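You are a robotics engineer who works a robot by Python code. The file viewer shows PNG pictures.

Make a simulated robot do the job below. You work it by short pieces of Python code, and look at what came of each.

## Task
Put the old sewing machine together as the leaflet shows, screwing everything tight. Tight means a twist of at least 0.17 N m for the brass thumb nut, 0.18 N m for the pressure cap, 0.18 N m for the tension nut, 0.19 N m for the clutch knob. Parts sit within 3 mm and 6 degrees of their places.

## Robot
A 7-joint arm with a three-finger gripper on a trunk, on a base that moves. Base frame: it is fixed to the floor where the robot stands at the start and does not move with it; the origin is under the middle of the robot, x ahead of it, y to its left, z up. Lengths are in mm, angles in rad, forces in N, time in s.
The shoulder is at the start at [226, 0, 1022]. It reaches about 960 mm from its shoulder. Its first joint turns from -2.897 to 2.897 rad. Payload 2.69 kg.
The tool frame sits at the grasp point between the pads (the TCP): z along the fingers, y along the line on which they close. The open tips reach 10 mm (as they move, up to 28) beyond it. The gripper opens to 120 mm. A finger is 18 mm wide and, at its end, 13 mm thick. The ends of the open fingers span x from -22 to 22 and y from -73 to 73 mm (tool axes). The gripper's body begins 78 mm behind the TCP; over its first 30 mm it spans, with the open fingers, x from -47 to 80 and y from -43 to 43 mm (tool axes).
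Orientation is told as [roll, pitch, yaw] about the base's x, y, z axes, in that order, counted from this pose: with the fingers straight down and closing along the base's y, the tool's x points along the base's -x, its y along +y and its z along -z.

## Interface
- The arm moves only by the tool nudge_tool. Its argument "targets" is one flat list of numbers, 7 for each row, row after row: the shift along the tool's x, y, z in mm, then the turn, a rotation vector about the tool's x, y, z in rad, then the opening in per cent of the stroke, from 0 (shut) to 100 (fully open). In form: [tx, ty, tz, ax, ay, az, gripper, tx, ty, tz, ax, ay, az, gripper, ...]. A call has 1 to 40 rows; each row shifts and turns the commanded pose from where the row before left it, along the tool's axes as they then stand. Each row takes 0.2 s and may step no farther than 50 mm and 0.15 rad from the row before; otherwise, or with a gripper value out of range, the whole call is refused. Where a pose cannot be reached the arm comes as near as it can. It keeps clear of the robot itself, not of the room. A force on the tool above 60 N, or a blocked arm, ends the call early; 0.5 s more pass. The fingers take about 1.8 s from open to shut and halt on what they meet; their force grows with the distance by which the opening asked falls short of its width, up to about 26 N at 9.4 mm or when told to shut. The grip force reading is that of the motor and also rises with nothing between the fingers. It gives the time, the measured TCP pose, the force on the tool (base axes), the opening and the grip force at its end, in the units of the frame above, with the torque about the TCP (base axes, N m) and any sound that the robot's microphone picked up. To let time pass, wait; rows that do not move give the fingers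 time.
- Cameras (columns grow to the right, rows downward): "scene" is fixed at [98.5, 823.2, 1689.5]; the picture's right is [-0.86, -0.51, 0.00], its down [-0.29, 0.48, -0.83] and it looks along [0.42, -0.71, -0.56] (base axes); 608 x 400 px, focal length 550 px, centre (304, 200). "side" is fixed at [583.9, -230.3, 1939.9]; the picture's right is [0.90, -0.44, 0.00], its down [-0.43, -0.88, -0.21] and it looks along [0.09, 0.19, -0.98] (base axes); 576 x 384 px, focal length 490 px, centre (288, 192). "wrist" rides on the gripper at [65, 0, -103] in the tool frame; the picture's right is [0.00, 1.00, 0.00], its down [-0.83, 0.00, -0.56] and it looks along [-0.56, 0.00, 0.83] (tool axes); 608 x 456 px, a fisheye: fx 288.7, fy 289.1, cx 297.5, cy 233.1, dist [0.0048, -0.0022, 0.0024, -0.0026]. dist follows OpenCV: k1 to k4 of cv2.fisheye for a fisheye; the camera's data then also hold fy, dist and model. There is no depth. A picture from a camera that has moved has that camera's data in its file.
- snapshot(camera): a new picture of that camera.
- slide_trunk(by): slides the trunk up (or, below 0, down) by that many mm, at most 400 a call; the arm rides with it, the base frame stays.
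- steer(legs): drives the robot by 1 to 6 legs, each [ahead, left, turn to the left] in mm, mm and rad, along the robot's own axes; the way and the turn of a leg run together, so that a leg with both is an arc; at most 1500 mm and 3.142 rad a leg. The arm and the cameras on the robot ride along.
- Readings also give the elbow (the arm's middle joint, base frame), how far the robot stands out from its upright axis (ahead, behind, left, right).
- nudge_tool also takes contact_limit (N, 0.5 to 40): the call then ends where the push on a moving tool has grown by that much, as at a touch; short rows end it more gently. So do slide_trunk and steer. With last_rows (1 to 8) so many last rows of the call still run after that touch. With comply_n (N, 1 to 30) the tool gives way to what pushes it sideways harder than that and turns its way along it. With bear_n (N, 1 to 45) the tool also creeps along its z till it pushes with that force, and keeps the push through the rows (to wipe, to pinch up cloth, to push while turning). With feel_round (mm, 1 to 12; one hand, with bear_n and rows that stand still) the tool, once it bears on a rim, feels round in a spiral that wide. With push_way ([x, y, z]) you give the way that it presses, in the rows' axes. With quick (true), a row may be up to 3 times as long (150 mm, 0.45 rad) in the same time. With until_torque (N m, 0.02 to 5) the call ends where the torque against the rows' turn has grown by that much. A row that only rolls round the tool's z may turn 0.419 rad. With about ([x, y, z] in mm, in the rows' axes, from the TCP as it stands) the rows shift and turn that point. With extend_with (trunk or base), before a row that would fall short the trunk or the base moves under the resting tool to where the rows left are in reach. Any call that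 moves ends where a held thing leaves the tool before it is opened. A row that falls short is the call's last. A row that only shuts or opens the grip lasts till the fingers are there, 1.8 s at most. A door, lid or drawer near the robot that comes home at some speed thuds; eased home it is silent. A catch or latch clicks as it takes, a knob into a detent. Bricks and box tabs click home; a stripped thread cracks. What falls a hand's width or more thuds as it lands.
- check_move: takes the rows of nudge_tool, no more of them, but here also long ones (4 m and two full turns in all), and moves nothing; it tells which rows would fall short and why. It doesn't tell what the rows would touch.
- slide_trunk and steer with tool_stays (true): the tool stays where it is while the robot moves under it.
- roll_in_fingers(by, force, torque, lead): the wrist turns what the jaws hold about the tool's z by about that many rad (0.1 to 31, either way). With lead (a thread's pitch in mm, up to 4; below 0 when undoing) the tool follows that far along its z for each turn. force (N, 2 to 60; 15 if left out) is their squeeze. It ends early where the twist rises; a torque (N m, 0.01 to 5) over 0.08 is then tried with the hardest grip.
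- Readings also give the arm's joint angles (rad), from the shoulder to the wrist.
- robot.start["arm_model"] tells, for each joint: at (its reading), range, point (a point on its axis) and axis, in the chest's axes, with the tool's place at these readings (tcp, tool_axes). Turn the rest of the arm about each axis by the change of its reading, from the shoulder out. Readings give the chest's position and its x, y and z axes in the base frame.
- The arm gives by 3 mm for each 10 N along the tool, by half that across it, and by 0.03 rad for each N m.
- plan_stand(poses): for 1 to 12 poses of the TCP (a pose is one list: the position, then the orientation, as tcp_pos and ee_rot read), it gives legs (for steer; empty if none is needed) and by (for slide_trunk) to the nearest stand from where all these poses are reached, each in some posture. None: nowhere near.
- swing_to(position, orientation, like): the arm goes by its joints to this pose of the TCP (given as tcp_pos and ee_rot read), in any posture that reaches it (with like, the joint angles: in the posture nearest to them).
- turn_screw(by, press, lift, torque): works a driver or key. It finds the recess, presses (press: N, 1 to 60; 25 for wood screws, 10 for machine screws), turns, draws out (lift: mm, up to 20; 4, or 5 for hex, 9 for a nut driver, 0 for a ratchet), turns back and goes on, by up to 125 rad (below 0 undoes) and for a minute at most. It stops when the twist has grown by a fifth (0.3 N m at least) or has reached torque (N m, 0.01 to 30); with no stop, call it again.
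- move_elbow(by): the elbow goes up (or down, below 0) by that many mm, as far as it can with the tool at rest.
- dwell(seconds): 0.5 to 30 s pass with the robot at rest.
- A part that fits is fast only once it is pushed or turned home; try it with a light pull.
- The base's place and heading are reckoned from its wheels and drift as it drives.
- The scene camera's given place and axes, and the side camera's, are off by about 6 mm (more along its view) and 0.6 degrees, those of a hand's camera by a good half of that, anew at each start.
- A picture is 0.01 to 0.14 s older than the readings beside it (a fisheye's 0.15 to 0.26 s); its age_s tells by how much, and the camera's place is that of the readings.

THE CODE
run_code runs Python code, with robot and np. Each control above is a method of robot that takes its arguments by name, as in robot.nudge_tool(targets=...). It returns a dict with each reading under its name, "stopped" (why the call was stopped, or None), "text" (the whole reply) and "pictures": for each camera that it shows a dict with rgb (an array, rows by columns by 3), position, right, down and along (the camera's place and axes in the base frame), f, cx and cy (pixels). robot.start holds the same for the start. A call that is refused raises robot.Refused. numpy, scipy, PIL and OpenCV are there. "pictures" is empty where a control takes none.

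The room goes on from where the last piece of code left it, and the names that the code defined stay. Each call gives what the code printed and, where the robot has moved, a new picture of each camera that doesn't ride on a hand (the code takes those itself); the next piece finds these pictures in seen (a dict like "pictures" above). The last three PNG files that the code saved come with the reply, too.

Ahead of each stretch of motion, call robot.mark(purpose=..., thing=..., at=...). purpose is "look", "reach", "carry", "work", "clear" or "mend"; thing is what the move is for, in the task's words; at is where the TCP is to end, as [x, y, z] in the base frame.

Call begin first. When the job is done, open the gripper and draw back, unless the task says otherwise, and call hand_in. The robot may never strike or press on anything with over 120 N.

Request:
begin()

```text
The code runs in /workdir/runs/start0.
time_s: 0.0
tcp_pos: [250.8, -430.4, 999.7]
ee_rot: [0.002, -0.001, 0.001]
force: [-0.3, 0.3, 0.1]
torque: [0.03, -0.05, -0.01]
gripper_width: 120.1
grasp_force: 0.1
joint angles: [0.595, 1.677, 1.077, 1.885, 1.297, 1.998, 0.576]
elbow: [503.3, -224.4, 1075.0]
trunk travel left (down, up): [-599.0, 14.0]
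robot x, y, heading: [-1.8, -1.4, -0.002]
stands out: [577.0, 306.0, 306.0, 511.0]
chest position: [125.1, -1.3, 1021.8]
chest axes: [[1.0, 0.0, 0.0], [0.0, 1.0, 0.0], [0.0, 0.0, 1.0]]
at 0 s; pictures: scene, side
```

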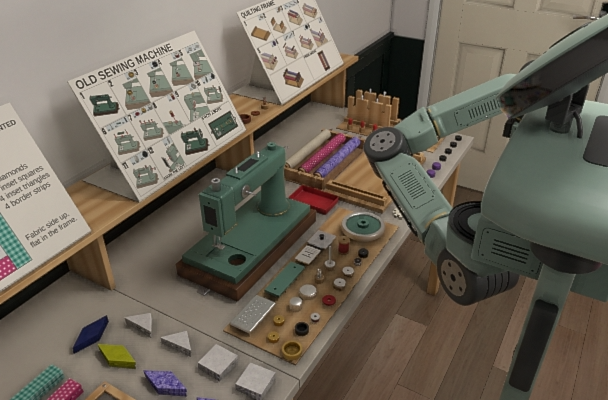

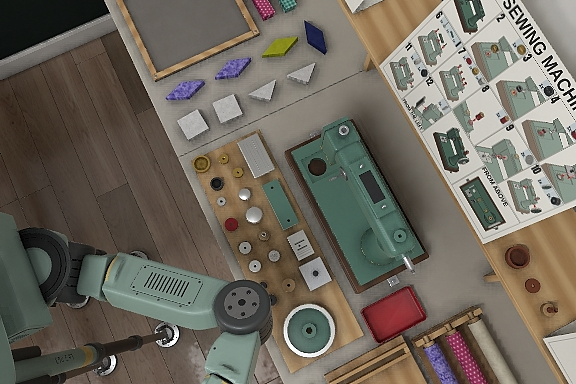

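```python
import numpy as np, cv2, json
from PIL import Image
print(robot.start.keys())
for k,v in robot.start.items():
    if k not in ('pictures','text'): print(k, v)
for k,p in robot.start['pictures'].items():
    print(k,{a:b for a,b in p.items() if a!='rgb'})
def save(name,rgb,box=None,s=3):
    im=Image.fromarray(np.asarray(rgb).astype(np.uint8))
    if box: im=im.crop(box)
    im=im.resize((int(im.width*s),int(im.height*s)),Image.LANCZOS)
    im.save(name)
P=robot.start['pictures']
save('a.png',P['scene']['rgb'],(60,20,260,210),6)
save('b.png',P['side']['rgb'],(170,100,450,384),4)
w=robot.snapshot(camera='wrist')
print(w.keys()); print(w['text'])
pw=w['pictures']['wrist']; print({a:b for a,b in pw.items() if a!='rgb'})
save('c.png',pw['rgb'],None,2)
```

```text
dict_keys(['stopped', 'text', 'time_s', 'tcp_pos', 'ee_rot', 'force', 'torque', 'gripper_width', 'grasp_force', 'joint angles', 'elbow', 'trunk travel left (down, up)', 'robot x, y, heading', 'stands out', 'chest position', 'chest axes', 'pictures', 'arm_model'])
stopped None
time_s 0.0
tcp_pos [250.8, -430.4, 999.7]
ee_rot [0.002, -0.001, 0.001]
force [-0.3, 0.3, 0.1]
torque [0.03, -0.05, -0.01]
gripper_width 120.1
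grasp_force 0.1
joint angles [0.595, 1.677, 1.077, 1.885, 1.297, 1.998, 0.576]
elbow [503.3, -224.4, 1075.0]
trunk travel left (down, up) [-599.0, 14.0]
robot x, y, heading [-1.8, -1.4, -0.002]
stands out [577.0, 306.0, 306.0, 511.0]
chest position [125.1, -1.3, 1021.8]
chest axes [[1.0, 0.0, 0.0], [0.0, 1.0, 0.0], [0.0, 0.0, 1.0]]
arm_model {'at': [0.59446, 1.67709, 1.07757, 1.88565, 1.29626, 1.99805, 0.57509], 'range': [[-2.86234, 2.86234], [-1.15192, 2.16421], [-2.56563, 2.56563], [0.03491, 2.56563], [-2.86234, 2.86234], [-2.00713, 2.00713], [-3.00197, 3.00197]], 'point': [[100.0, 0.0, 100.0], [100.0, 0.0, 0.0], [189.0, -60.1, 11.5], [377.7, -225.2, 54.8], [311.5, -308.6, 111.3], [124.5, -429.6, 212.9], [124.5, -429.7, 142.9]], 'axis': [[0.0, 0.0, -1.0], [-0.5601, -0.8284, 0.0], [0.8238, -0.5569, 0.1061], [-0.1878, -0.4446, -0.8758], [-0.7637, -0.4946, 0.4149], [0.5436, -0.8394, 0.0001], [-0.0003, -0.0003, -1.0]], 'slides': [False, False, False, False, False, False, False], 'tcp': [124.4, -429.7, -22.5], 'tool_axes': [[-1.0, 0.0004, 0.0003], [0.0004, 1.0, -0.0003], [-0.0003, -0.0003, -1.0]]}
scene {'position': array([  98.5,  823.2, 1689.5]), 'right': array([-0.8587, -0.5124,  0.    ]), 'down': array([-0.2879,  0.4825, -0.8272]), 'along': array([ 0.4239, -0.7104, -0.5619]), 'f': 549.5, 'cx': 304.0, 'cy': 200.0, 'age_s': 0.083}
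wrist {'position': array([ 185.3, -428.9, 1103.6]), 'right': array([-0.0035,  1.    , -0.0021]), 'down': array([0.8317, 0.0041, 0.5552]), 'along': array([ 5.552e-01,  1.000e-04, -8.317e-01]), 'f': 288.7, 'cx': 297.5, 'cy': 233.1, 'fy': 289.1, 'dist': array([ 0.0048, -0.0022,  0.0024, -0.0026]), 'model': 'fisheye', 'age_s': 0.231}
side {'position': array([ 583.9, -230.3, 1939.9]), 'right': array([ 0.8959, -0.4442,  0.    ]), 'down': array([-0.4344, -0.8762, -0.2086]), 'along': array([ 0.0927,  0.1869, -0.978 ]), 'f': 489.9, 'cx': 288.0, 'cy': 192.0, 'age_s': 0.121}
dict_keys(['stopped', 'text', 'taken', 'pictures'])
taken
{'position': array([ 185.3, -428.9, 1103.6]), 'right': array([-0.0035,  1.    , -0.0021]), 'down': array([0.8317, 0.0041, 0.5552]), 'along': array([ 5.552e-01,  1.000e-04, -8.317e-01]), 'f': 288.7, 'cx': 297.5, 'cy': 233.1, 'fy': 289.1, 'dist': array([ 0.0048, -0.0022,  0.0024, -0.0026]), 'model': 'fisheye', 'age_s': 0.231}
at 0 s; pictures: a.png, b.png, c.png
```

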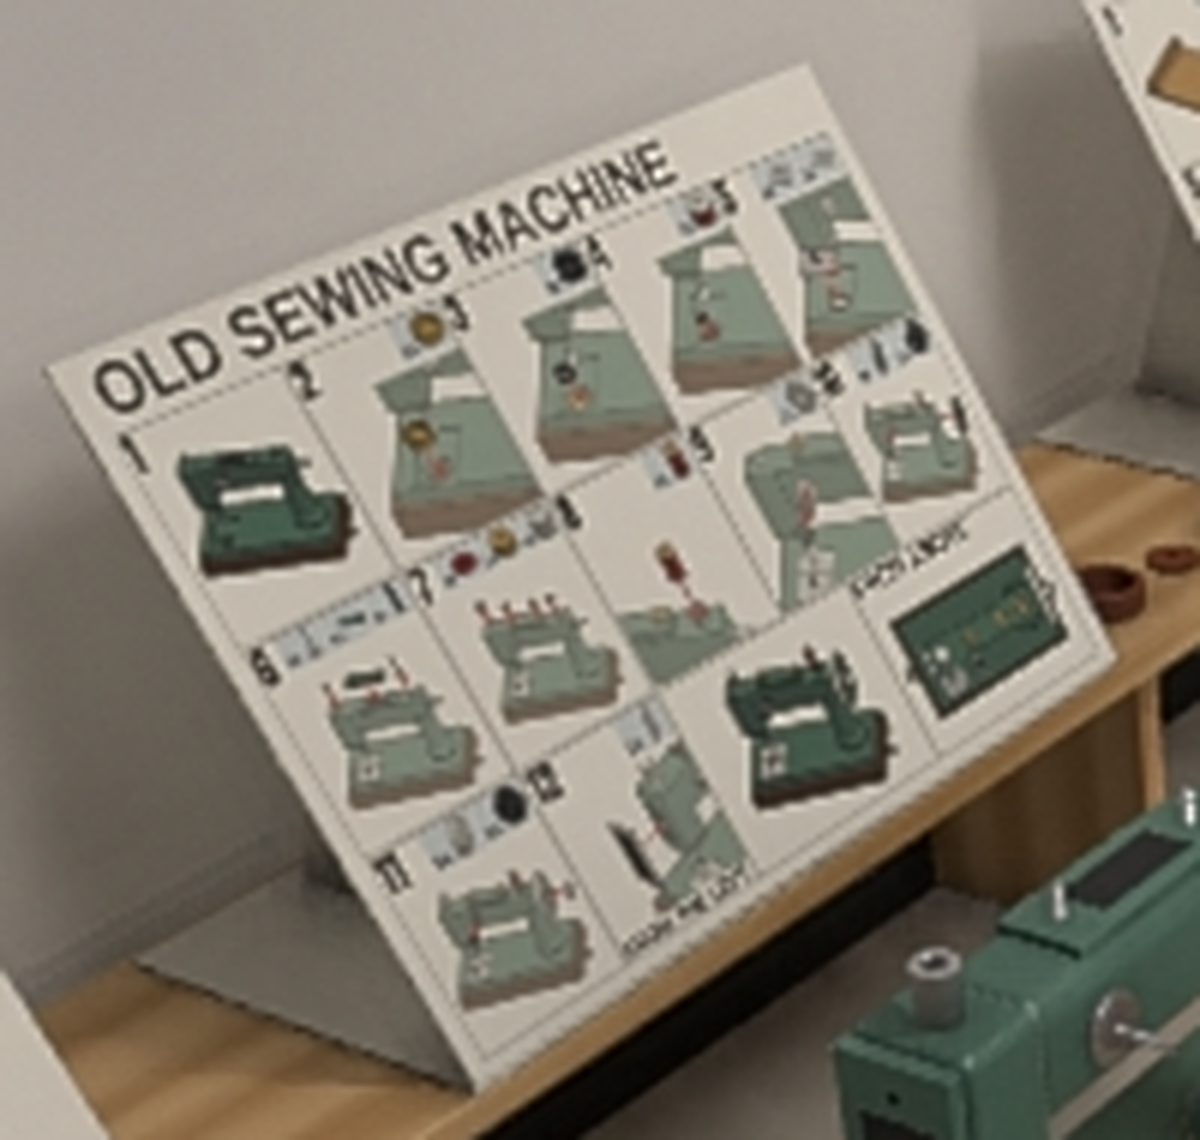

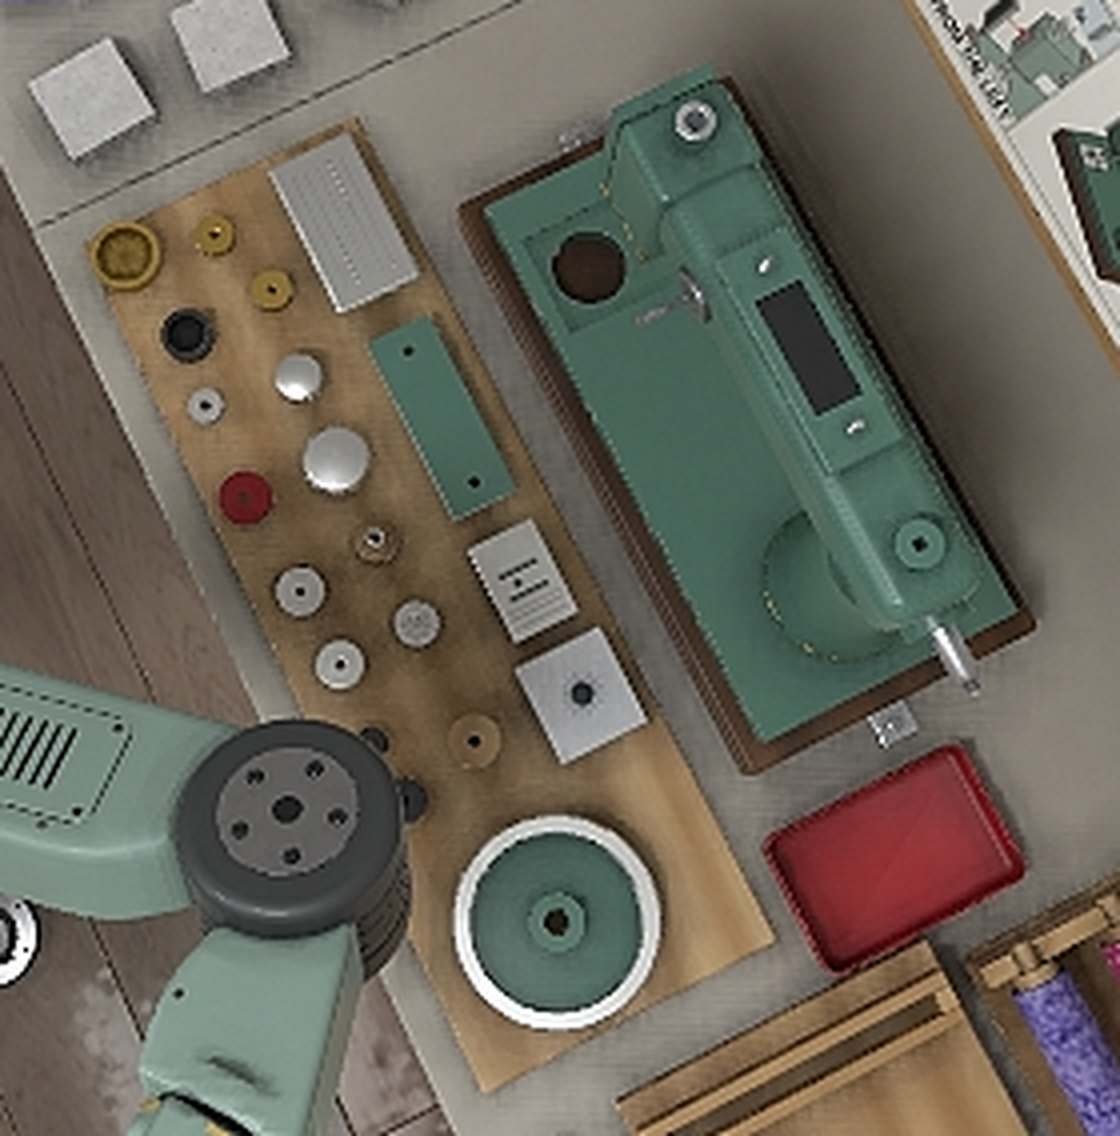

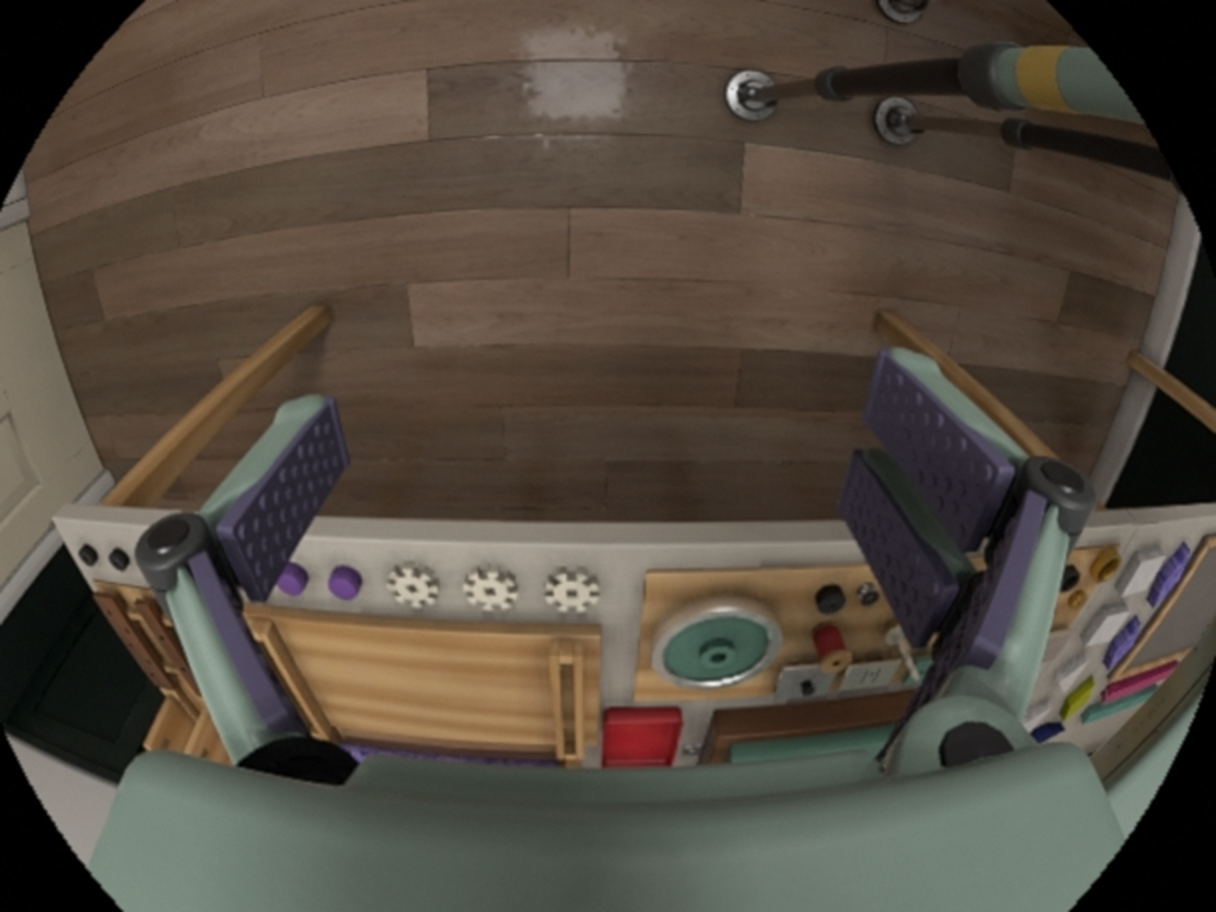

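```python
def snap(cam,n=1):
    ims=[]
    for i in range(n):
        p=robot.snapshot(camera=cam)['pictures'][cam]
        ims.append(p['rgb'].astype(np.float32))
    p=dict(p); p['rgb']=np.mean(ims,0); p['sd']=float(np.std(ims,0).mean())
    return p
S0=snap('scene',8); D0=snap('side',8)
print(S0['sd'],D0['sd'])
def warp(rgb,quad,W,H):
    M=cv2.getPerspectiveTransform(np.float32(quad),np.float32([[0,0],[W,0],[W,H],[0,H]]))
    return np.clip(cv2.warpPerspective(np.asarray(rgb,np.float32),M,(W,H),flags=cv2.INTER_LANCZOS4),0,255).astype(np.uint8)
q=[(60+47/6-.5,20+370/6-.5),(60+808/6-.5,20+63/6-.5),(60+1116/6-.5,20+660/6-.5),(60+475/6-.5,20+1096/6-.5)]
Image.fromarray(warp(S0['rgb'],q,1400,1200)).save('a.png')
save('b.png',D0['rgb'],(370,0,576,250),6)
save('c.png',S0['rgb'],(160,130,420,380),5)
```

```text
0.6902580261230469 0.7290225028991699
at 0 s; pictures: a.png, b.png, c.png
```

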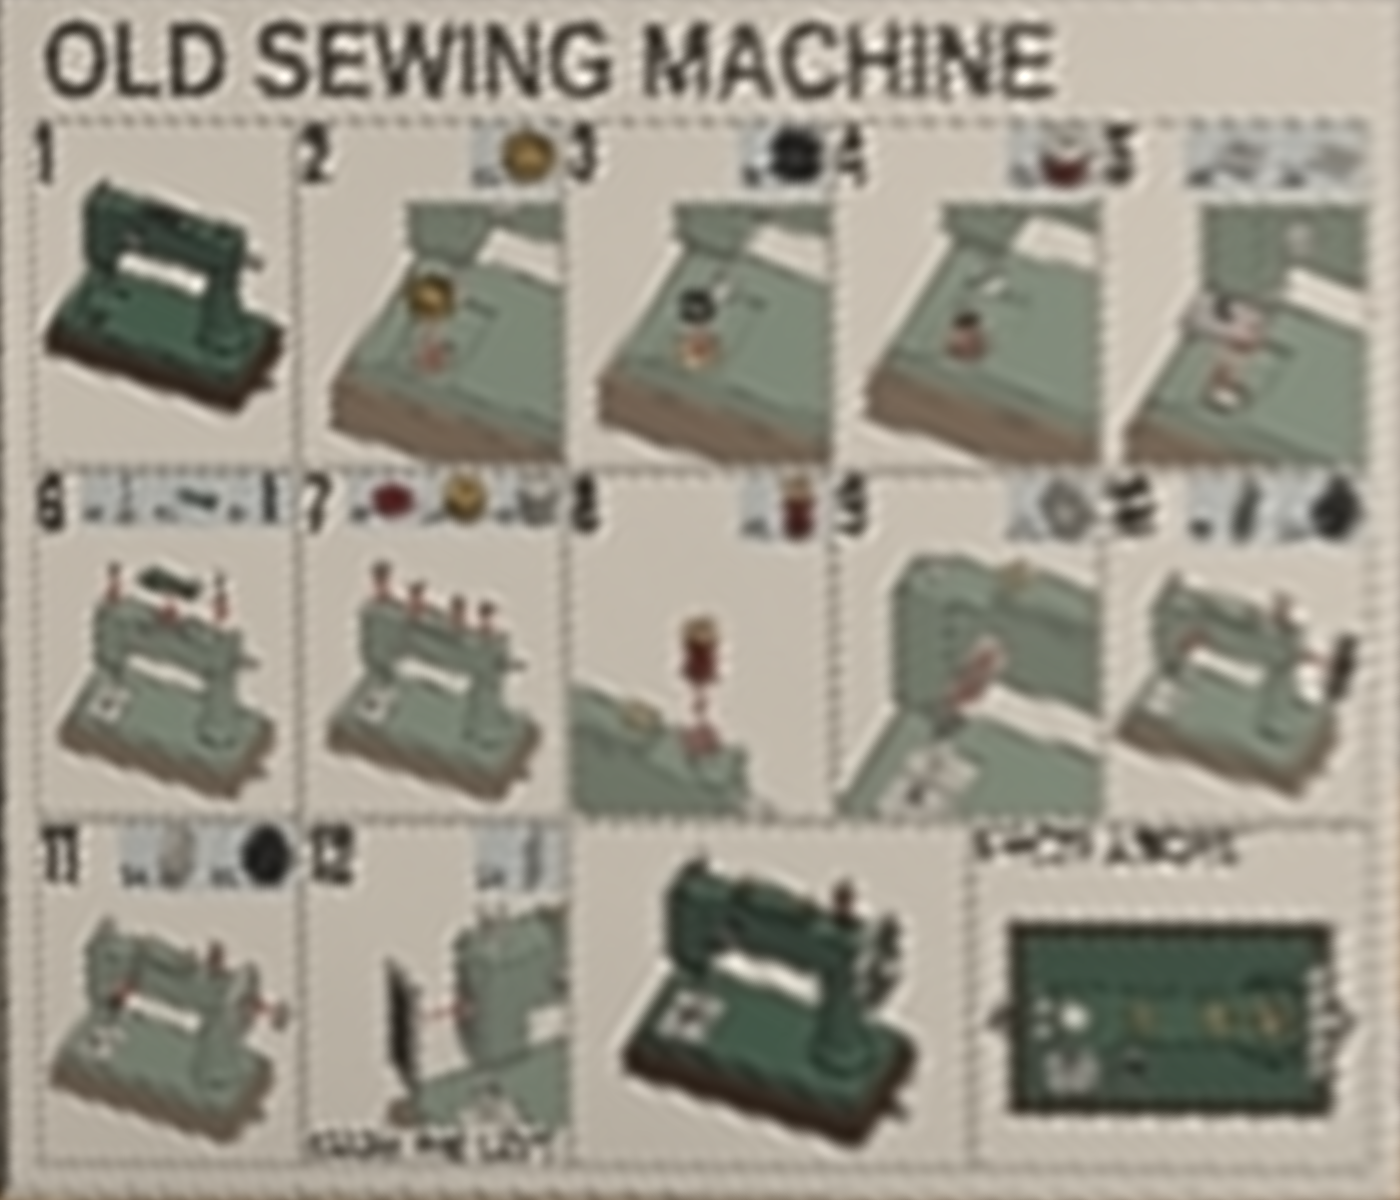

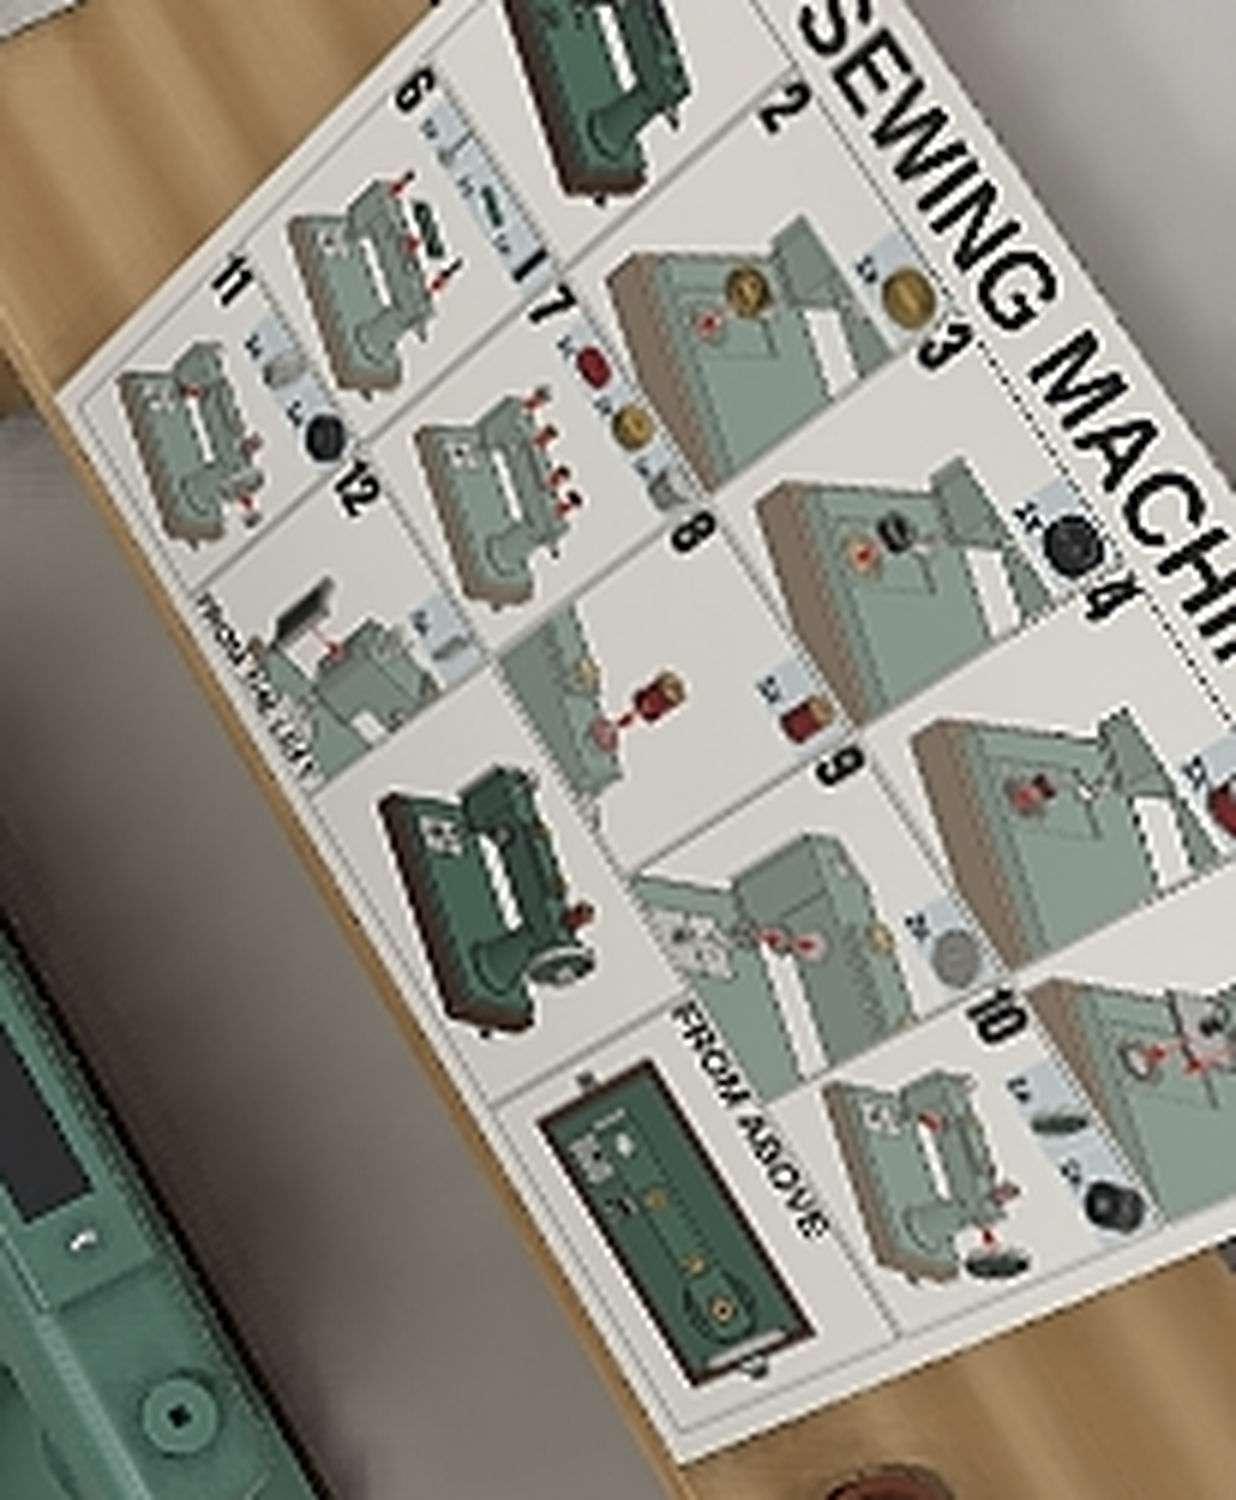

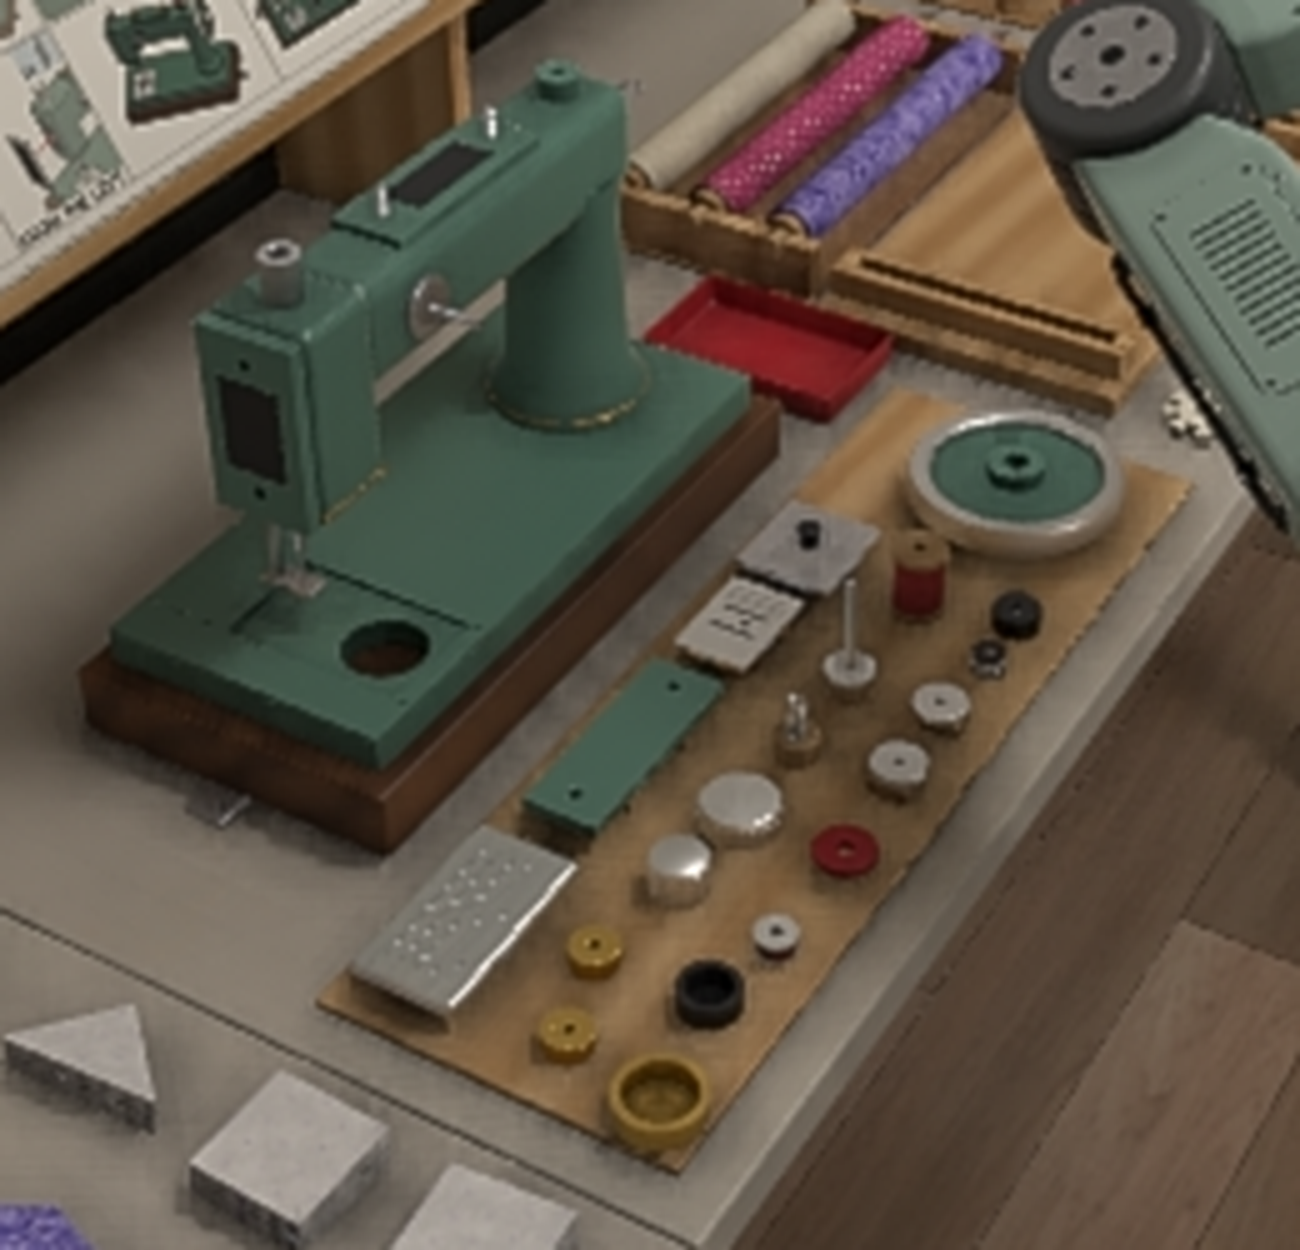

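```python
def ray(p,u,v):
    if p.get('model')=='fisheye':
        K=np.array([[p['f'],0,p['cx']],[0,p['fy'],p['cy']],[0,0,1.]])
        x=(u-p['cx'])/p['f']; y=(v-p['cy'])/p['fy']; td=np.hypot(x,y); t=td; k=p['dist']
        for i in range(20): t=td/(1+k[0]*t**2+k[1]*t**4+k[2]*t**6+k[3]*t**8)
        s=np.sin(t)/max(td,1e-9); d=np.array([x*s,y*s,np.cos(t)])
    else:
        d=np.array([(u-p['cx'])/p['f'],(v-p['cy'])/p['f'],1.])
    d=d[0]*p['right']+d[1]*p['down']+d[2]*p['along']
    return np.array(p['position'],float),d/np.linalg.norm(d)
def proj(p,X):
    X=np.asarray(X,float); d=X-p['position']
    x=d@p['right']; y=d@p['down']; z=d@p['along']
    if p.get('model')=='fisheye':
        r=np.hypot(x,y); t=np.arctan2(r,z); k=p['dist']
        td=t*(1+k[0]*t**2+k[1]*t**4+k[2]*t**6+k[3]*t**8); s=td/np.maximum(r,1e-9)
        return np.stack([p['cx']+p['f']*x*s,p['cy']+p['fy']*y*s],-1)
    return np.stack([p['cx']+p['f']*x/z,p['cy']+p['f']*y/z],-1)
def tri(rays):
    A=np.zeros((3,3));b=np.zeros(3)
    for o,d in rays:
        M=np.eye(3)-np.outer(d,d);A+=M;b+=M@o
    X=np.linalg.solve(A,b)
    return X,[round(float(np.linalg.norm(np.cross(X-o,d))),1) for o,d in rays]
def onz(p,u,v,z):
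    o,d=ray(p,u,v); return o+d*(z-o[2])/d[2]
np.set_printoptions(precision=2,suppress=True,linewidth=160)
pts={ # scene crop(160,130)x5 ; side crop (170,100)x4
'race':((659,1092),(125,256)),'case':((709,984),(188,335)),'bobbin':((776,931),(205,405)),'felt':((845,850),(245,497)),
'disc1':((898,762),(300,591)),'disc2':((940,702),(340,664)),'nutA':((568,1029),(214,235)),'nutB':((594,944),(272,290)),
'cap':((679,857),(298,377)),'clutch':((740,798),(336,459)),'pspring':((796,697),(374,538)),'spool':((920,547),(475,741)),
'wheel':((1016,461),(557,921)),'slideknob':((810,528),(582,693)),'coverh1':((575,793),(408,351)),'coverh2':((673,686),(474,482)),
'well':((386,648),(589,267)),'pbush':((280,252),(695,121)),'stud1':((383,188),(767,262)),'stud2':((491,110),(858,425)),'spoolhole':((557,70),(919,544)),
'boardc1':((318,1002),(357,118)),'boardc2':((1192,485),(487,1091)),'bedc':((378,741),(484,207)),'bedc2':((750,380),(762,741)),
'basec':((387,797),(459,208)),'basec2':((781,402),(750,774)),'tstud':((478,325),(638,322)),'tdisc':((430,307),(695,295)),
'fp1':((448,1008),(270,174)),'fp2':((577,862),(339,312)),'fp3':((486,826),(418,273)),'fp4':((352,966),(349,135))}
T0={}
for k,(a,b) in pts.items():
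    X,e=tri([ray(S0,160+a[0]/5,130+a[1]/5),ray(D0,170+b[0]/4,100+b[1]/4)])
    T0[k]=X; print(k,X,e)
for k,a,b in [('leafBL',(60+475/6,20+1096/6),(370+55/6,395/6)),('leafBR',(60+1116/6,20+660/6),(370+680/6,1465/6))]:
    print(k,tri([ray(S0,*a),ray(D0,*b)]))
```

```text
race [531.66 153.09 763.  ] [2.4, 2.4]
case [545.3   89.62 763.21] [2.9, 2.9]
bobbin [536.18  45.35 762.01] [2.9, 2.9]
felt [534.14 -16.89 761.65] [2.9, 2.9]
disc1 [540.11 -83.02 762.44] [2.4, 2.4]
disc2 [ 542.67 -132.89  762.48] [2.7, 2.7]
nutA [586.61 141.53 760.07] [2.8, 2.8]
nutB [604.09  93.34 760.39] [2.7, 2.7]
cap [594.81  34.19 769.79] [2.7, 2.7]
clutch [593.82 -20.58 763.25] [2.7, 2.7]
pspring [594.02 -76.82 785.08] [1.9, 1.9]
spool [ 594.57 -209.33  789.18] [2.4, 2.4]
wheel [ 591.6  -320.77  775.81] [2.6, 2.6]
slideknob [ 663.01 -212.37  772.72] [2.9, 2.9]
coverh1 [662.44  19.8  766.19] [2.5, 2.5]
coverh2 [662.64 -70.85 766.2 ] [2.5, 2.5]
well [780.02  10.52 799.95] [2.8, 2.8]
pbush [ 823.59    7.75 1016.89] [2.4, 2.4]
stud1 [ 823.18  -70.51 1011.02] [2.1, 2.1]
stud2 [ 823.92 -161.67 1010.  ] [2.6, 2.6]
spoolhole [ 824.91 -224.57 1003.11] [1.6, 1.6]
boardc1 [700.92 175.62 745.6 ] [3.3, 3.3]
boardc2 [ 512.31 -389.88  744.77] [3.0, 3.0]
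bedc [739.56  71.01 804.17] [2.9, 2.9]
bedc2 [ 741.27 -282.42  800.75] [2.5, 2.5]
basec [728.02  82.61 783.2 ] [3.4, 3.4]
basec2 [ 728.94 -296.75  781.21] [2.4, 2.4]
tstud [762.7  -59.82 958.27] [1.7, 1.7]
tdisc [794.07 -61.02 957.96] [3.5, 3.5]
fp1 [635.74 161.2  764.15] [1.6, 1.6]
fp2 [634.89  60.18 768.4 ] [2.7, 2.7]
fp3 [688.21  60.71 766.01] [4.2, 4.2]
fp4 [690.05 162.13 762.38] [3.1, 3.1]
leafBL (array([971.72, 115.02, 966.56]), [3.4, 3.4])
leafBR (array([ 973.94, -312.66,  967.1 ]), [2.7, 2.7])
at 0 s; pictures: none, as the robot has not moved
```

```python
import pickle
from scipy.spatial.transform import Rotation as Rot, Slerp
def onplane(p,u,v,ax,val):
    o,d=ray(p,u,v); return o+d*(val-o[ax])/d[ax]
print(onplane(S0,60+47/6,20+370/6,1,115),onplane(S0,60+808/6,20+63/6,1,-313))
R0=np.diag([-1.,1,-1])
def RR(r=0,p=0,y=0): return Rot.from_euler('xyz',[r,p,y]).as_matrix()@R0
def rpy(R): return Rot.from_matrix(R@R0).as_euler('xyz')
ST={'r':robot.start,'g':100.}
def pose(r=None):
    r=r or ST['r']; return np.array(r['tcp_pos'],float),RR(*r['ee_rot'])
ST['cmd']=pose()
def rows_from(poses,start=None):
    p,R=start or ST['cmd']; out=[]
    for q,Q,g in poses:
        out+=list(R.T@(np.asarray(q)-p))+list(Rot.from_matrix(R.T@Q).as_rotvec())+[float(g)]
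        p,R=np.asarray(q,float),Q
    return [float(x) for x in out]
def chk(way,start=None):
    return robot.check_move(targets=rows_from([(w[0],w[1],100) for w in way],start))['text']
print(chk([((480,-300,960),RR(0,0,0)),((560,-150,1000),RR(0,-0.3,0)),((880,-100,1200),RR(0,-0.4,0))]))
print(robot.plan_stand(poses=[[824,-225,1090,0,0,0],[824,8,1090,0,0,0],[531,153,775,0,-0.5,0],[591,-320,790,0,0,0],[780,10,810,0,-0.55,0],[760,-60,958,0,-1.57,0]])['text'])
print(robot.plan_stand(poses=[[824,-290,960,1.57,0,0],[824,60,940,-1.57,0,0]])['text'])
```

```text
[1117.68  115.   1232.02] [1124.09 -313.   1229.28]
every row is in reach
legs: [[75.0, -225.0, 0.0]]
by: 0.0
legs: [[225.0, -75.0, 0.0]]
by: 0.0
at 0 s; pictures: scene, side
```

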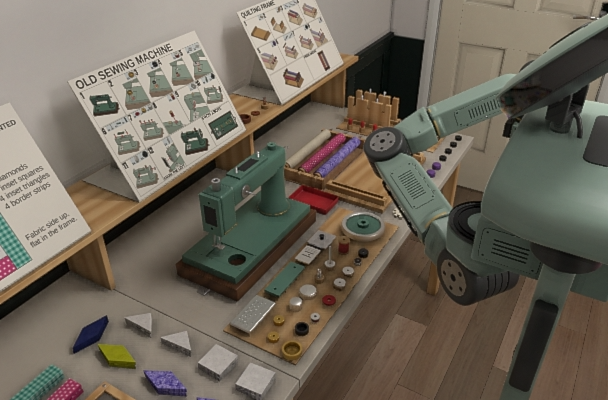

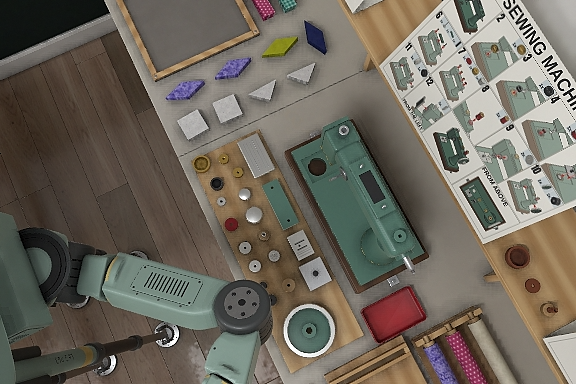

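```python
AM=robot.start['arm_model']
q0=np.array(AM['at']); JP=np.array(AM['point']); JA=np.array(AM['axis']); JA/=np.linalg.norm(JA,axis=1)[:,None]; JR=np.array(AM['range'])
Tcp0=np.array(AM['tcp']); Ta0=np.array(AM['tool_axes']).T
def rod(a,t):
    K=np.array([[0,-a[2],a[1]],[a[2],0,-a[0]],[-a[1],a[0],0]]); return np.eye(3)+np.sin(t)*K+(1-np.cos(t))*K@K
def fk(q):
    R=np.eye(3);t=np.zeros(3);ps=[];ax=[]
    for i in range(7):
        ps.append(R@JP[i]+t);ax.append(R@JA[i])
        Ri=rod(JA[i],q[i]-q0[i]); t=R@(JP[i]-Ri@JP[i])+t; R=R@Ri
    return R@Tcp0+t,R@Ta0,np.array(ps),np.array(ax)
def ik(p,R,q,it=60,qref=None,m=0.03):
    q=np.array(q,float)
    for k in range(it):
        P,Q,ps,ax=fk(q)
        e=np.r_[(p-P)/300,Rot.from_matrix(R@Q.T).as_rotvec()]
        if np.linalg.norm(e)<1e-4: break
        J=np.vstack([np.cross(ax,P-ps).T/300,ax.T])
        w=np.ones(7)
        for _ in range(3):
            Jw=J*w; dq=w*(Jw.T@np.linalg.solve(Jw@Jw.T+1e-4*np.eye(6),e))
            bad=((q>=JR[:,1]-m-1e-6)&(dq>0))|((q<=JR[:,0]+m+1e-6)&(dq<0))
            if not bad.any(): break
            w[bad]=0
        n=np.abs(dq).max()
        if n>0.3: dq*=0.3/n
        q=np.clip(q+dq,JR[:,0]+m,JR[:,1]-m)
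    return q,np.linalg.norm(e)
print(np.linalg.norm(JP[3]-JP[1]),np.linalg.norm(JP[5]-JP[3]),np.linalg.norm(Tcp0-JP[5]))
print(fk(np.zeros(7)))
def Rax(z,x):
    z=np.array(z,float);z/=np.linalg.norm(z);x=np.array(x,float);x-=z*(x@z);x/=np.linalg.norm(x);return np.c_[x,np.cross(z,x),z]
need={'raceT':((531,153,775),RR(0,-.5,0)),'bobT':((536,45,775),RR(0,-.5,0)),'disc':((541,-100,775),RR()),'wheelpick':((591,-320,790),RR()),'plate':((662,110,780),RR()),
'well':((780,10,805),RR(0,-.5,0)),'top1':((824,8,1090),RR()),'top2':((824,-225,1110),RR()),'tens':((720,-60,958),RR(0,-np.pi/2,0)),
'wheel':((824,-330,960),Rax((0,1,0),(0,0,1))),'face':((824,90,930),Rax((0,-1,0),(-1,0,0)))}
rng=np.random.default_rng(0)
def best(p,R,ch,n=12):
    out=[]
    for i in range(n):
        qs=q0+rng.normal(0,.7,7) if i else q0
        q,e=ik(np.array(p)-ch,R,np.clip(qs,JR[:,0]+.1,JR[:,1]-.1),40)
        if e<1e-3: out.append((np.min(np.minimum(q-JR[:,0],JR[:,1]-q)[:6]),q))
    return max(out,key=lambda a:a[0]) if out else None
for bx,by in [(0,0),(75,-100),(120,-100),(120,-170),(150,-150)]:
    ch=np.array([125+bx,by,1022.]); print(bx,by)
    for k,(p,R) in need.items():
        b=best(p,R,ch)
        print('  ',k,None if b is None else (round(b[0],2),b[1],fk(b[1])[2][3]+ch))
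```

```text
361.7117222319453 361.78061031514665 235.40004248087976
(array([  99.92,    0.13, -955.45]), array([[-1.,  0.,  0.],
       [ 0.,  1.,  0.],
       [-0.,  0., -1.]]), array([[ 100.  ,    0.  ,  100.  ],
       [ 100.  ,    0.  ,    0.  ],
       [ 100.04,    0.06, -108.01],
       [ 135.32,    0.03, -359.99],
       [  99.99,    0.  , -475.24],
       [  99.96,    0.12, -720.05],
       [  99.94,    0.05, -790.05]]), array([[ 0.,  0., -1.],
       [-0., -1.,  0.],
       [ 0.,  0., -1.],
       [-0., -1., -0.],
       [-0.,  0., -1.],
       [-0., -1., -0.],
       [ 0.,  0., -1.]]))
0 0
   raceT None
   bobT None
   disc (np.float64(0.18), array([-0.87,  1.73,  1.67,  2.38,  1.53,  1.38,  1.64]), array([ 480.24,  250.47, 1076.34]))
   wheelpick (np.float64(0.47), array([-0.21,  1.61,  1.59,  1.86,  1.54,  1.54,  1.49]), array([ 584.04,   41.54, 1036.08]))
   plate (np.float64(0.48), array([-1.24,  1.6 ,  1.61,  1.99,  1.56,  1.53,  2.39]), array([ 374.64,  329.19, 1030.7 ]))
   well (np.float64(0.54), array([-1.03,  1.54,  1.58,  2.02,  2.03,  1.31,  2.1 ]), array([ 439.44,  291.09, 1011.22]))
   top1 (np.float64(0.08), array([-0.56,  2.08,  1.53,  0.96,  1.16,  1.89,  2.66]), array([ 509.38,  135.15, 1200.04]))
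   top2 (np.float64(0.06), array([0.11, 2.11, 1.8 , 0.46, 1.12, 1.95, 2.55]), array([ 533.39,  -67.29, 1198.64]))
   tens None
   wheel None
   face (np.float64(0.23), array([-0.81,  1.15,  0.85,  0.83,  0.77,  1.78,  2.97]), array([477.96, 225.61, 895.7 ]))
75 -100
   raceT (np.float64(0.03), array([-2.4 ,  1.57,  1.72,  2.54,  1.78,  0.99,  2.97]), array([  58.46,  169.19, 1016.61]))
   bobT None
   disc None
   wheelpick (np.float64(0.29), array([-0.49,  1.51,  1.53,  2.28,  1.59,  1.63,  1.35]), array([ 633.58,   38.56, 1003.07]))
   plate (np.float64(0.44), array([-1.58,  1.56,  1.58,  2.1 ,  1.59,  1.57,  2.62]), array([ 332.91,  260.18, 1017.7 ]))
   well (np.float64(0.35), array([-1.39,  1.75,  1.69,  2.22,  1.91,  1.05,  2.18]), array([ 399.2 ,  242.64, 1081.9 ]))
   top1 (np.float64(0.09), array([-0.95,  2.08,  1.36,  1.3 ,  1.12,  1.88,  2.67]), array([ 508.19,  134.44, 1202.35]))
   top2 (np.float64(0.08), array([-0.48,  2.09,  1.35,  1.23,  1.13,  1.92,  2.25]), array([ 589.49,   13.15, 1207.01]))
   tens None
   wheel None
   face (np.float64(0.09), array([-1.04,  1.16,  0.94,  0.88,  0.66,  1.92,  2.97]), array([496.  , 176.65, 895.95]))
120 -100
   raceT None
   bobT None
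   disc None
   wheelpick (np.float64(0.18), array([-0.45,  1.83,  1.66,  2.39,  1.46,  1.32,  1.23]), array([ 674.12,   21.92, 1109.45]))
   plate (np.float64(0.34), array([-1.7 ,  1.64,  1.62,  2.23,  1.55,  1.49,  2.61]), array([ 334.46,  260.89, 1043.86]))
   well (np.float64(0.21), array([-1.49,  1.77,  1.69,  2.36,  1.94,  1.04,  2.13]), array([ 407.82,  249.58, 1090.42]))
   top1 (np.float64(0.11), array([-1.08,  2.04,  1.25,  1.49,  1.1 ,  1.89,  2.57]), array([ 523.47,  162.19, 1195.9 ]))
   top2 (np.float64(0.06), array([-0.57,  2.05,  1.22,  1.42,  1.11,  1.95,  2.11]), array([ 627.73,   40.86, 1198.23]))
   tens None
   wheel (np.float64(0.12), array([ 1.24,  1.34, -1.32,  0.96, -0.31,  1.88, -1.5 ]), array([ 491.94, -422.12,  947.88]))
   face (np.float64(0.1), array([-1.18,  1.76,  2.19,  1.12,  2.76, -1.78,  0.45]), array([ 507.73,  219.45, 1070.01]))
120 -170
   raceT (np.float64(0.16), array([-0.17,  1.62, -1.72,  2.38, -1.93,  1.85, -0.61]), array([ 693.99,  -75.53, 1032.97]))
   bobT None
   disc None
   wheelpick (np.float64(0.05), array([-0.68,  1.2 ,  1.43,  2.52,  1.68,  1.94,  1.35]), array([628.99,  16.31, 897.61]))
   plate (np.float64(0.38), array([-1.77,  1.5 ,  1.55,  2.09,  1.62,  1.63,  2.82]), array([309.49, 189.07, 996.62]))
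   well (np.float64(0.3), array([-1.62,  1.81,  1.72,  2.27,  1.83,  0.92,  2.36]), array([ 362.41,  182.02, 1103.3 ]))
   top1 (np.float64(0.11), array([ 0.45,  2.05, -1.29,  1.41, -1.12,  1.89, -2.04]), array([ 643.16, -277.57, 1196.28]))
   top2 (np.float64(0.07), array([-0.76,  2.09,  1.24,  1.47,  1.05,  1.91,  2.25]), array([ 590.87,   16.56, 1210.63]))
   tens None
   wheel (np.float64(0.04), array([ 0.96,  0.89, -0.46,  1.26,  2.2 , -1.97,  2.1 ]), array([ 530.74, -405.96,  820.35]))
   face None
150 -150
   raceT (np.float64(0.11), array([-0.31,  2.01, -1.9 ,  2.46, -1.74,  1.49, -0.4 ]), array([ 679.92,  -17.35, 1164.38]))
   bobT None
   disc None
   wheelpick None
   plate (np.float64(0.36), array([-1.84,  1.61,  1.61,  2.21,  1.56,  1.51,  2.77]), array([ 313.88,  206.25, 1035.65]))
   well (np.float64(0.19), array([-1.68,  1.28,  1.49,  2.38,  2.02,  1.44,  2.5 ]), array([371.1 , 197.59, 922.  ]))
   top1 (np.float64(0.06), array([-1.26,  2.11,  1.28,  1.55,  1.02,  1.83,  2.7 ]), array([ 501.58,  128.86, 1214.48]))
   top2 (np.float64(0.09), array([-0.77,  2.08,  1.18,  1.57,  1.03,  1.91,  2.14]), array([ 620.14,   40.29, 1207.83]))
   tens None
   wheel None
   face (np.float64(0.09), array([-1.22,  1.75,  2.22,  1.04,  2.77, -1.9 ,  0.46]), array([ 523.17,  177.08, 1065.51]))
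at 0 s; pictures: none, as the robot has not moved
```

```python
LOG=[]; PICS={}
def note(r):
    ST['r']=r; LOG.append({k:v for k,v in r.items() if k!='pictures'}); return r
def show(r=None):
    r=r or ST['r']
    print('t',r['time_s'],'tcp',r['tcp_pos'],'rot',r['ee_rot'],'F',r['force'],'T',r['torque'],'w',r['gripper_width'],'gf',r['grasp_force'],'stop',r['stopped'])
    print('   q',r['joint angles'],'elb',r['elbow'],'chest',r['chest position'])
    ex=[l for l in r['text'].split('\n') if l.split(':')[0] not in ('time_s','tcp_pos','ee_rot','force','torque','gripper_width','grasp_force','joint angles','elbow','trunk travel left (down, up)','robot x, y, heading','stands out','chest position','chest axes')]
    if ex: print('   ',ex)
def path(way,step=36,rstep=0.12,rad=40,start=None,g0=None,endslow=True):
    """way: list of (p,R,g) -> list of row poses along a rounded polyline"""
    p,R=start or ST['cmd']; g=ST['g'] if g0 is None else g0
    K=[(np.array(p,float),R,g)]+[(np.array(w[0],float),w[1],w[2]) for w in way]
    L=[max(np.linalg.norm(b[0]-a[0])/step,Rot.from_matrix(a[1].T@b[1]).magnitude()/rstep,1e-6) for a,b in zip(K,K[1:])]
    s=np.r_[0,np.cumsum(L)]
    sl=Slerp(s,Rot.from_matrix(np.array([k[1] for k in K])))
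    PP=np.array([k[0] for k in K]); G=np.array([k[2] for k in K],float)
    def lin(t): return np.array([np.interp(t,s,PP[:,i]) for i in range(3)])
    def pos(t):
        for i in range(1,len(s)-1):
            h=min(rad/step,L[i-1]*.5,L[i]*.5)
            if h>0 and abs(t-s[i])<h:
                u=(t-s[i]+h)/(2*h); return (1-u)**2*lin(s[i]-h)+2*u*(1-u)*PP[i]+u*u*lin(s[i]+h)
        return lin(t)
    tot=s[-1]
    n=max(1,int(np.ceil(tot+1.3))) if tot>0.35 else 1
    v=np.ones(n)
    if n>=2: v[0]=.55; v[-1]=.35
    if n>=4: v[-2]=.75
    ts=np.minimum(np.cumsum(v)/v.sum()*tot,tot)
    return [(pos(t),sl(t).as_matrix(),float(np.interp(t,s,G))) for t in ts]
def run(poses,**kw):
    r=None
    for i in range(0,len(poses),40):
        ch=poses[i:i+40]
        r=note(robot.nudge_tool(targets=rows_from(ch),**kw))
        ST['g']=ch[-1][2]
        if r['stopped'] or kw.get('bear_n') or kw.get('comply_n'):
            ST['cmd']=pose(r)
            if r['stopped']: break
        else: ST['cmd']=(np.array(ch[-1][0]),ch[-1][1])
    return r
def go(way,step=36,rstep=0.12,rad=40,check=True,quiet=False,**kw):
    ps=path(way,step,rstep,rad)
    if check:
        t=robot.check_move(targets=rows_from(ps[:40]))['text']
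        if 'every row is in reach' not in t: raise RuntimeError(t)
    r=run(ps,**kw)
    if not quiet:
        show(r); p,R=pose(r); print('   err',p-ST['cmd'][0],Rot.from_matrix(R@ST['cmd'][1].T).as_rotvec()*1000)
    return r
def wpic(name,n=4):
    p=snap('wrist',n); p['tcp']=pose(); p['w']=ST['r']['gripper_width']; p['base']=ST['r']['robot x, y, heading']; p['q']=ST['r']['joint angles']; PICS[name]=p; return p
def fixed(name,n=3):
    for c in ('scene','side'):
        p=snap(c,n); p['tcp']=pose(); p['w']=ST['r']['gripper_width']; PICS[name+'_'+c]=p
PICS['0_scene']=S0; PICS['0_side']=D0
wpic('w0')
robot.mark(purpose='look',thing='the parts and the leaflet',at=[610,-290,900])
go([((610,-290,900),RR(0,0.0,0),100)])
p=wpic('w1'); fixed('1'); save('a.png',p['rgb'],None,2.5)
```

```text
t 3.1 tcp [609.5, -290.2, 899.3] rot [0.002, 0.001, 0.001] F [0.2, -0.4, -0.2] T [0.0, -0.01, 0.0] w 120.1 gf 0.0 stop None
   q [-0.279, 1.696, 1.381, 1.833, 1.396, 1.719, 1.564] elb [579.3, 64.5, 1077.1] chest [125.4, -0.0, 1023.4]
    ["joints allow a turn about the tool's z of: [1.396, -4.712]"]
   err [-0.5 -0.2 -0.7] [2. 1. 1.]
at 3 s; pictures: scene, side, a.png
```

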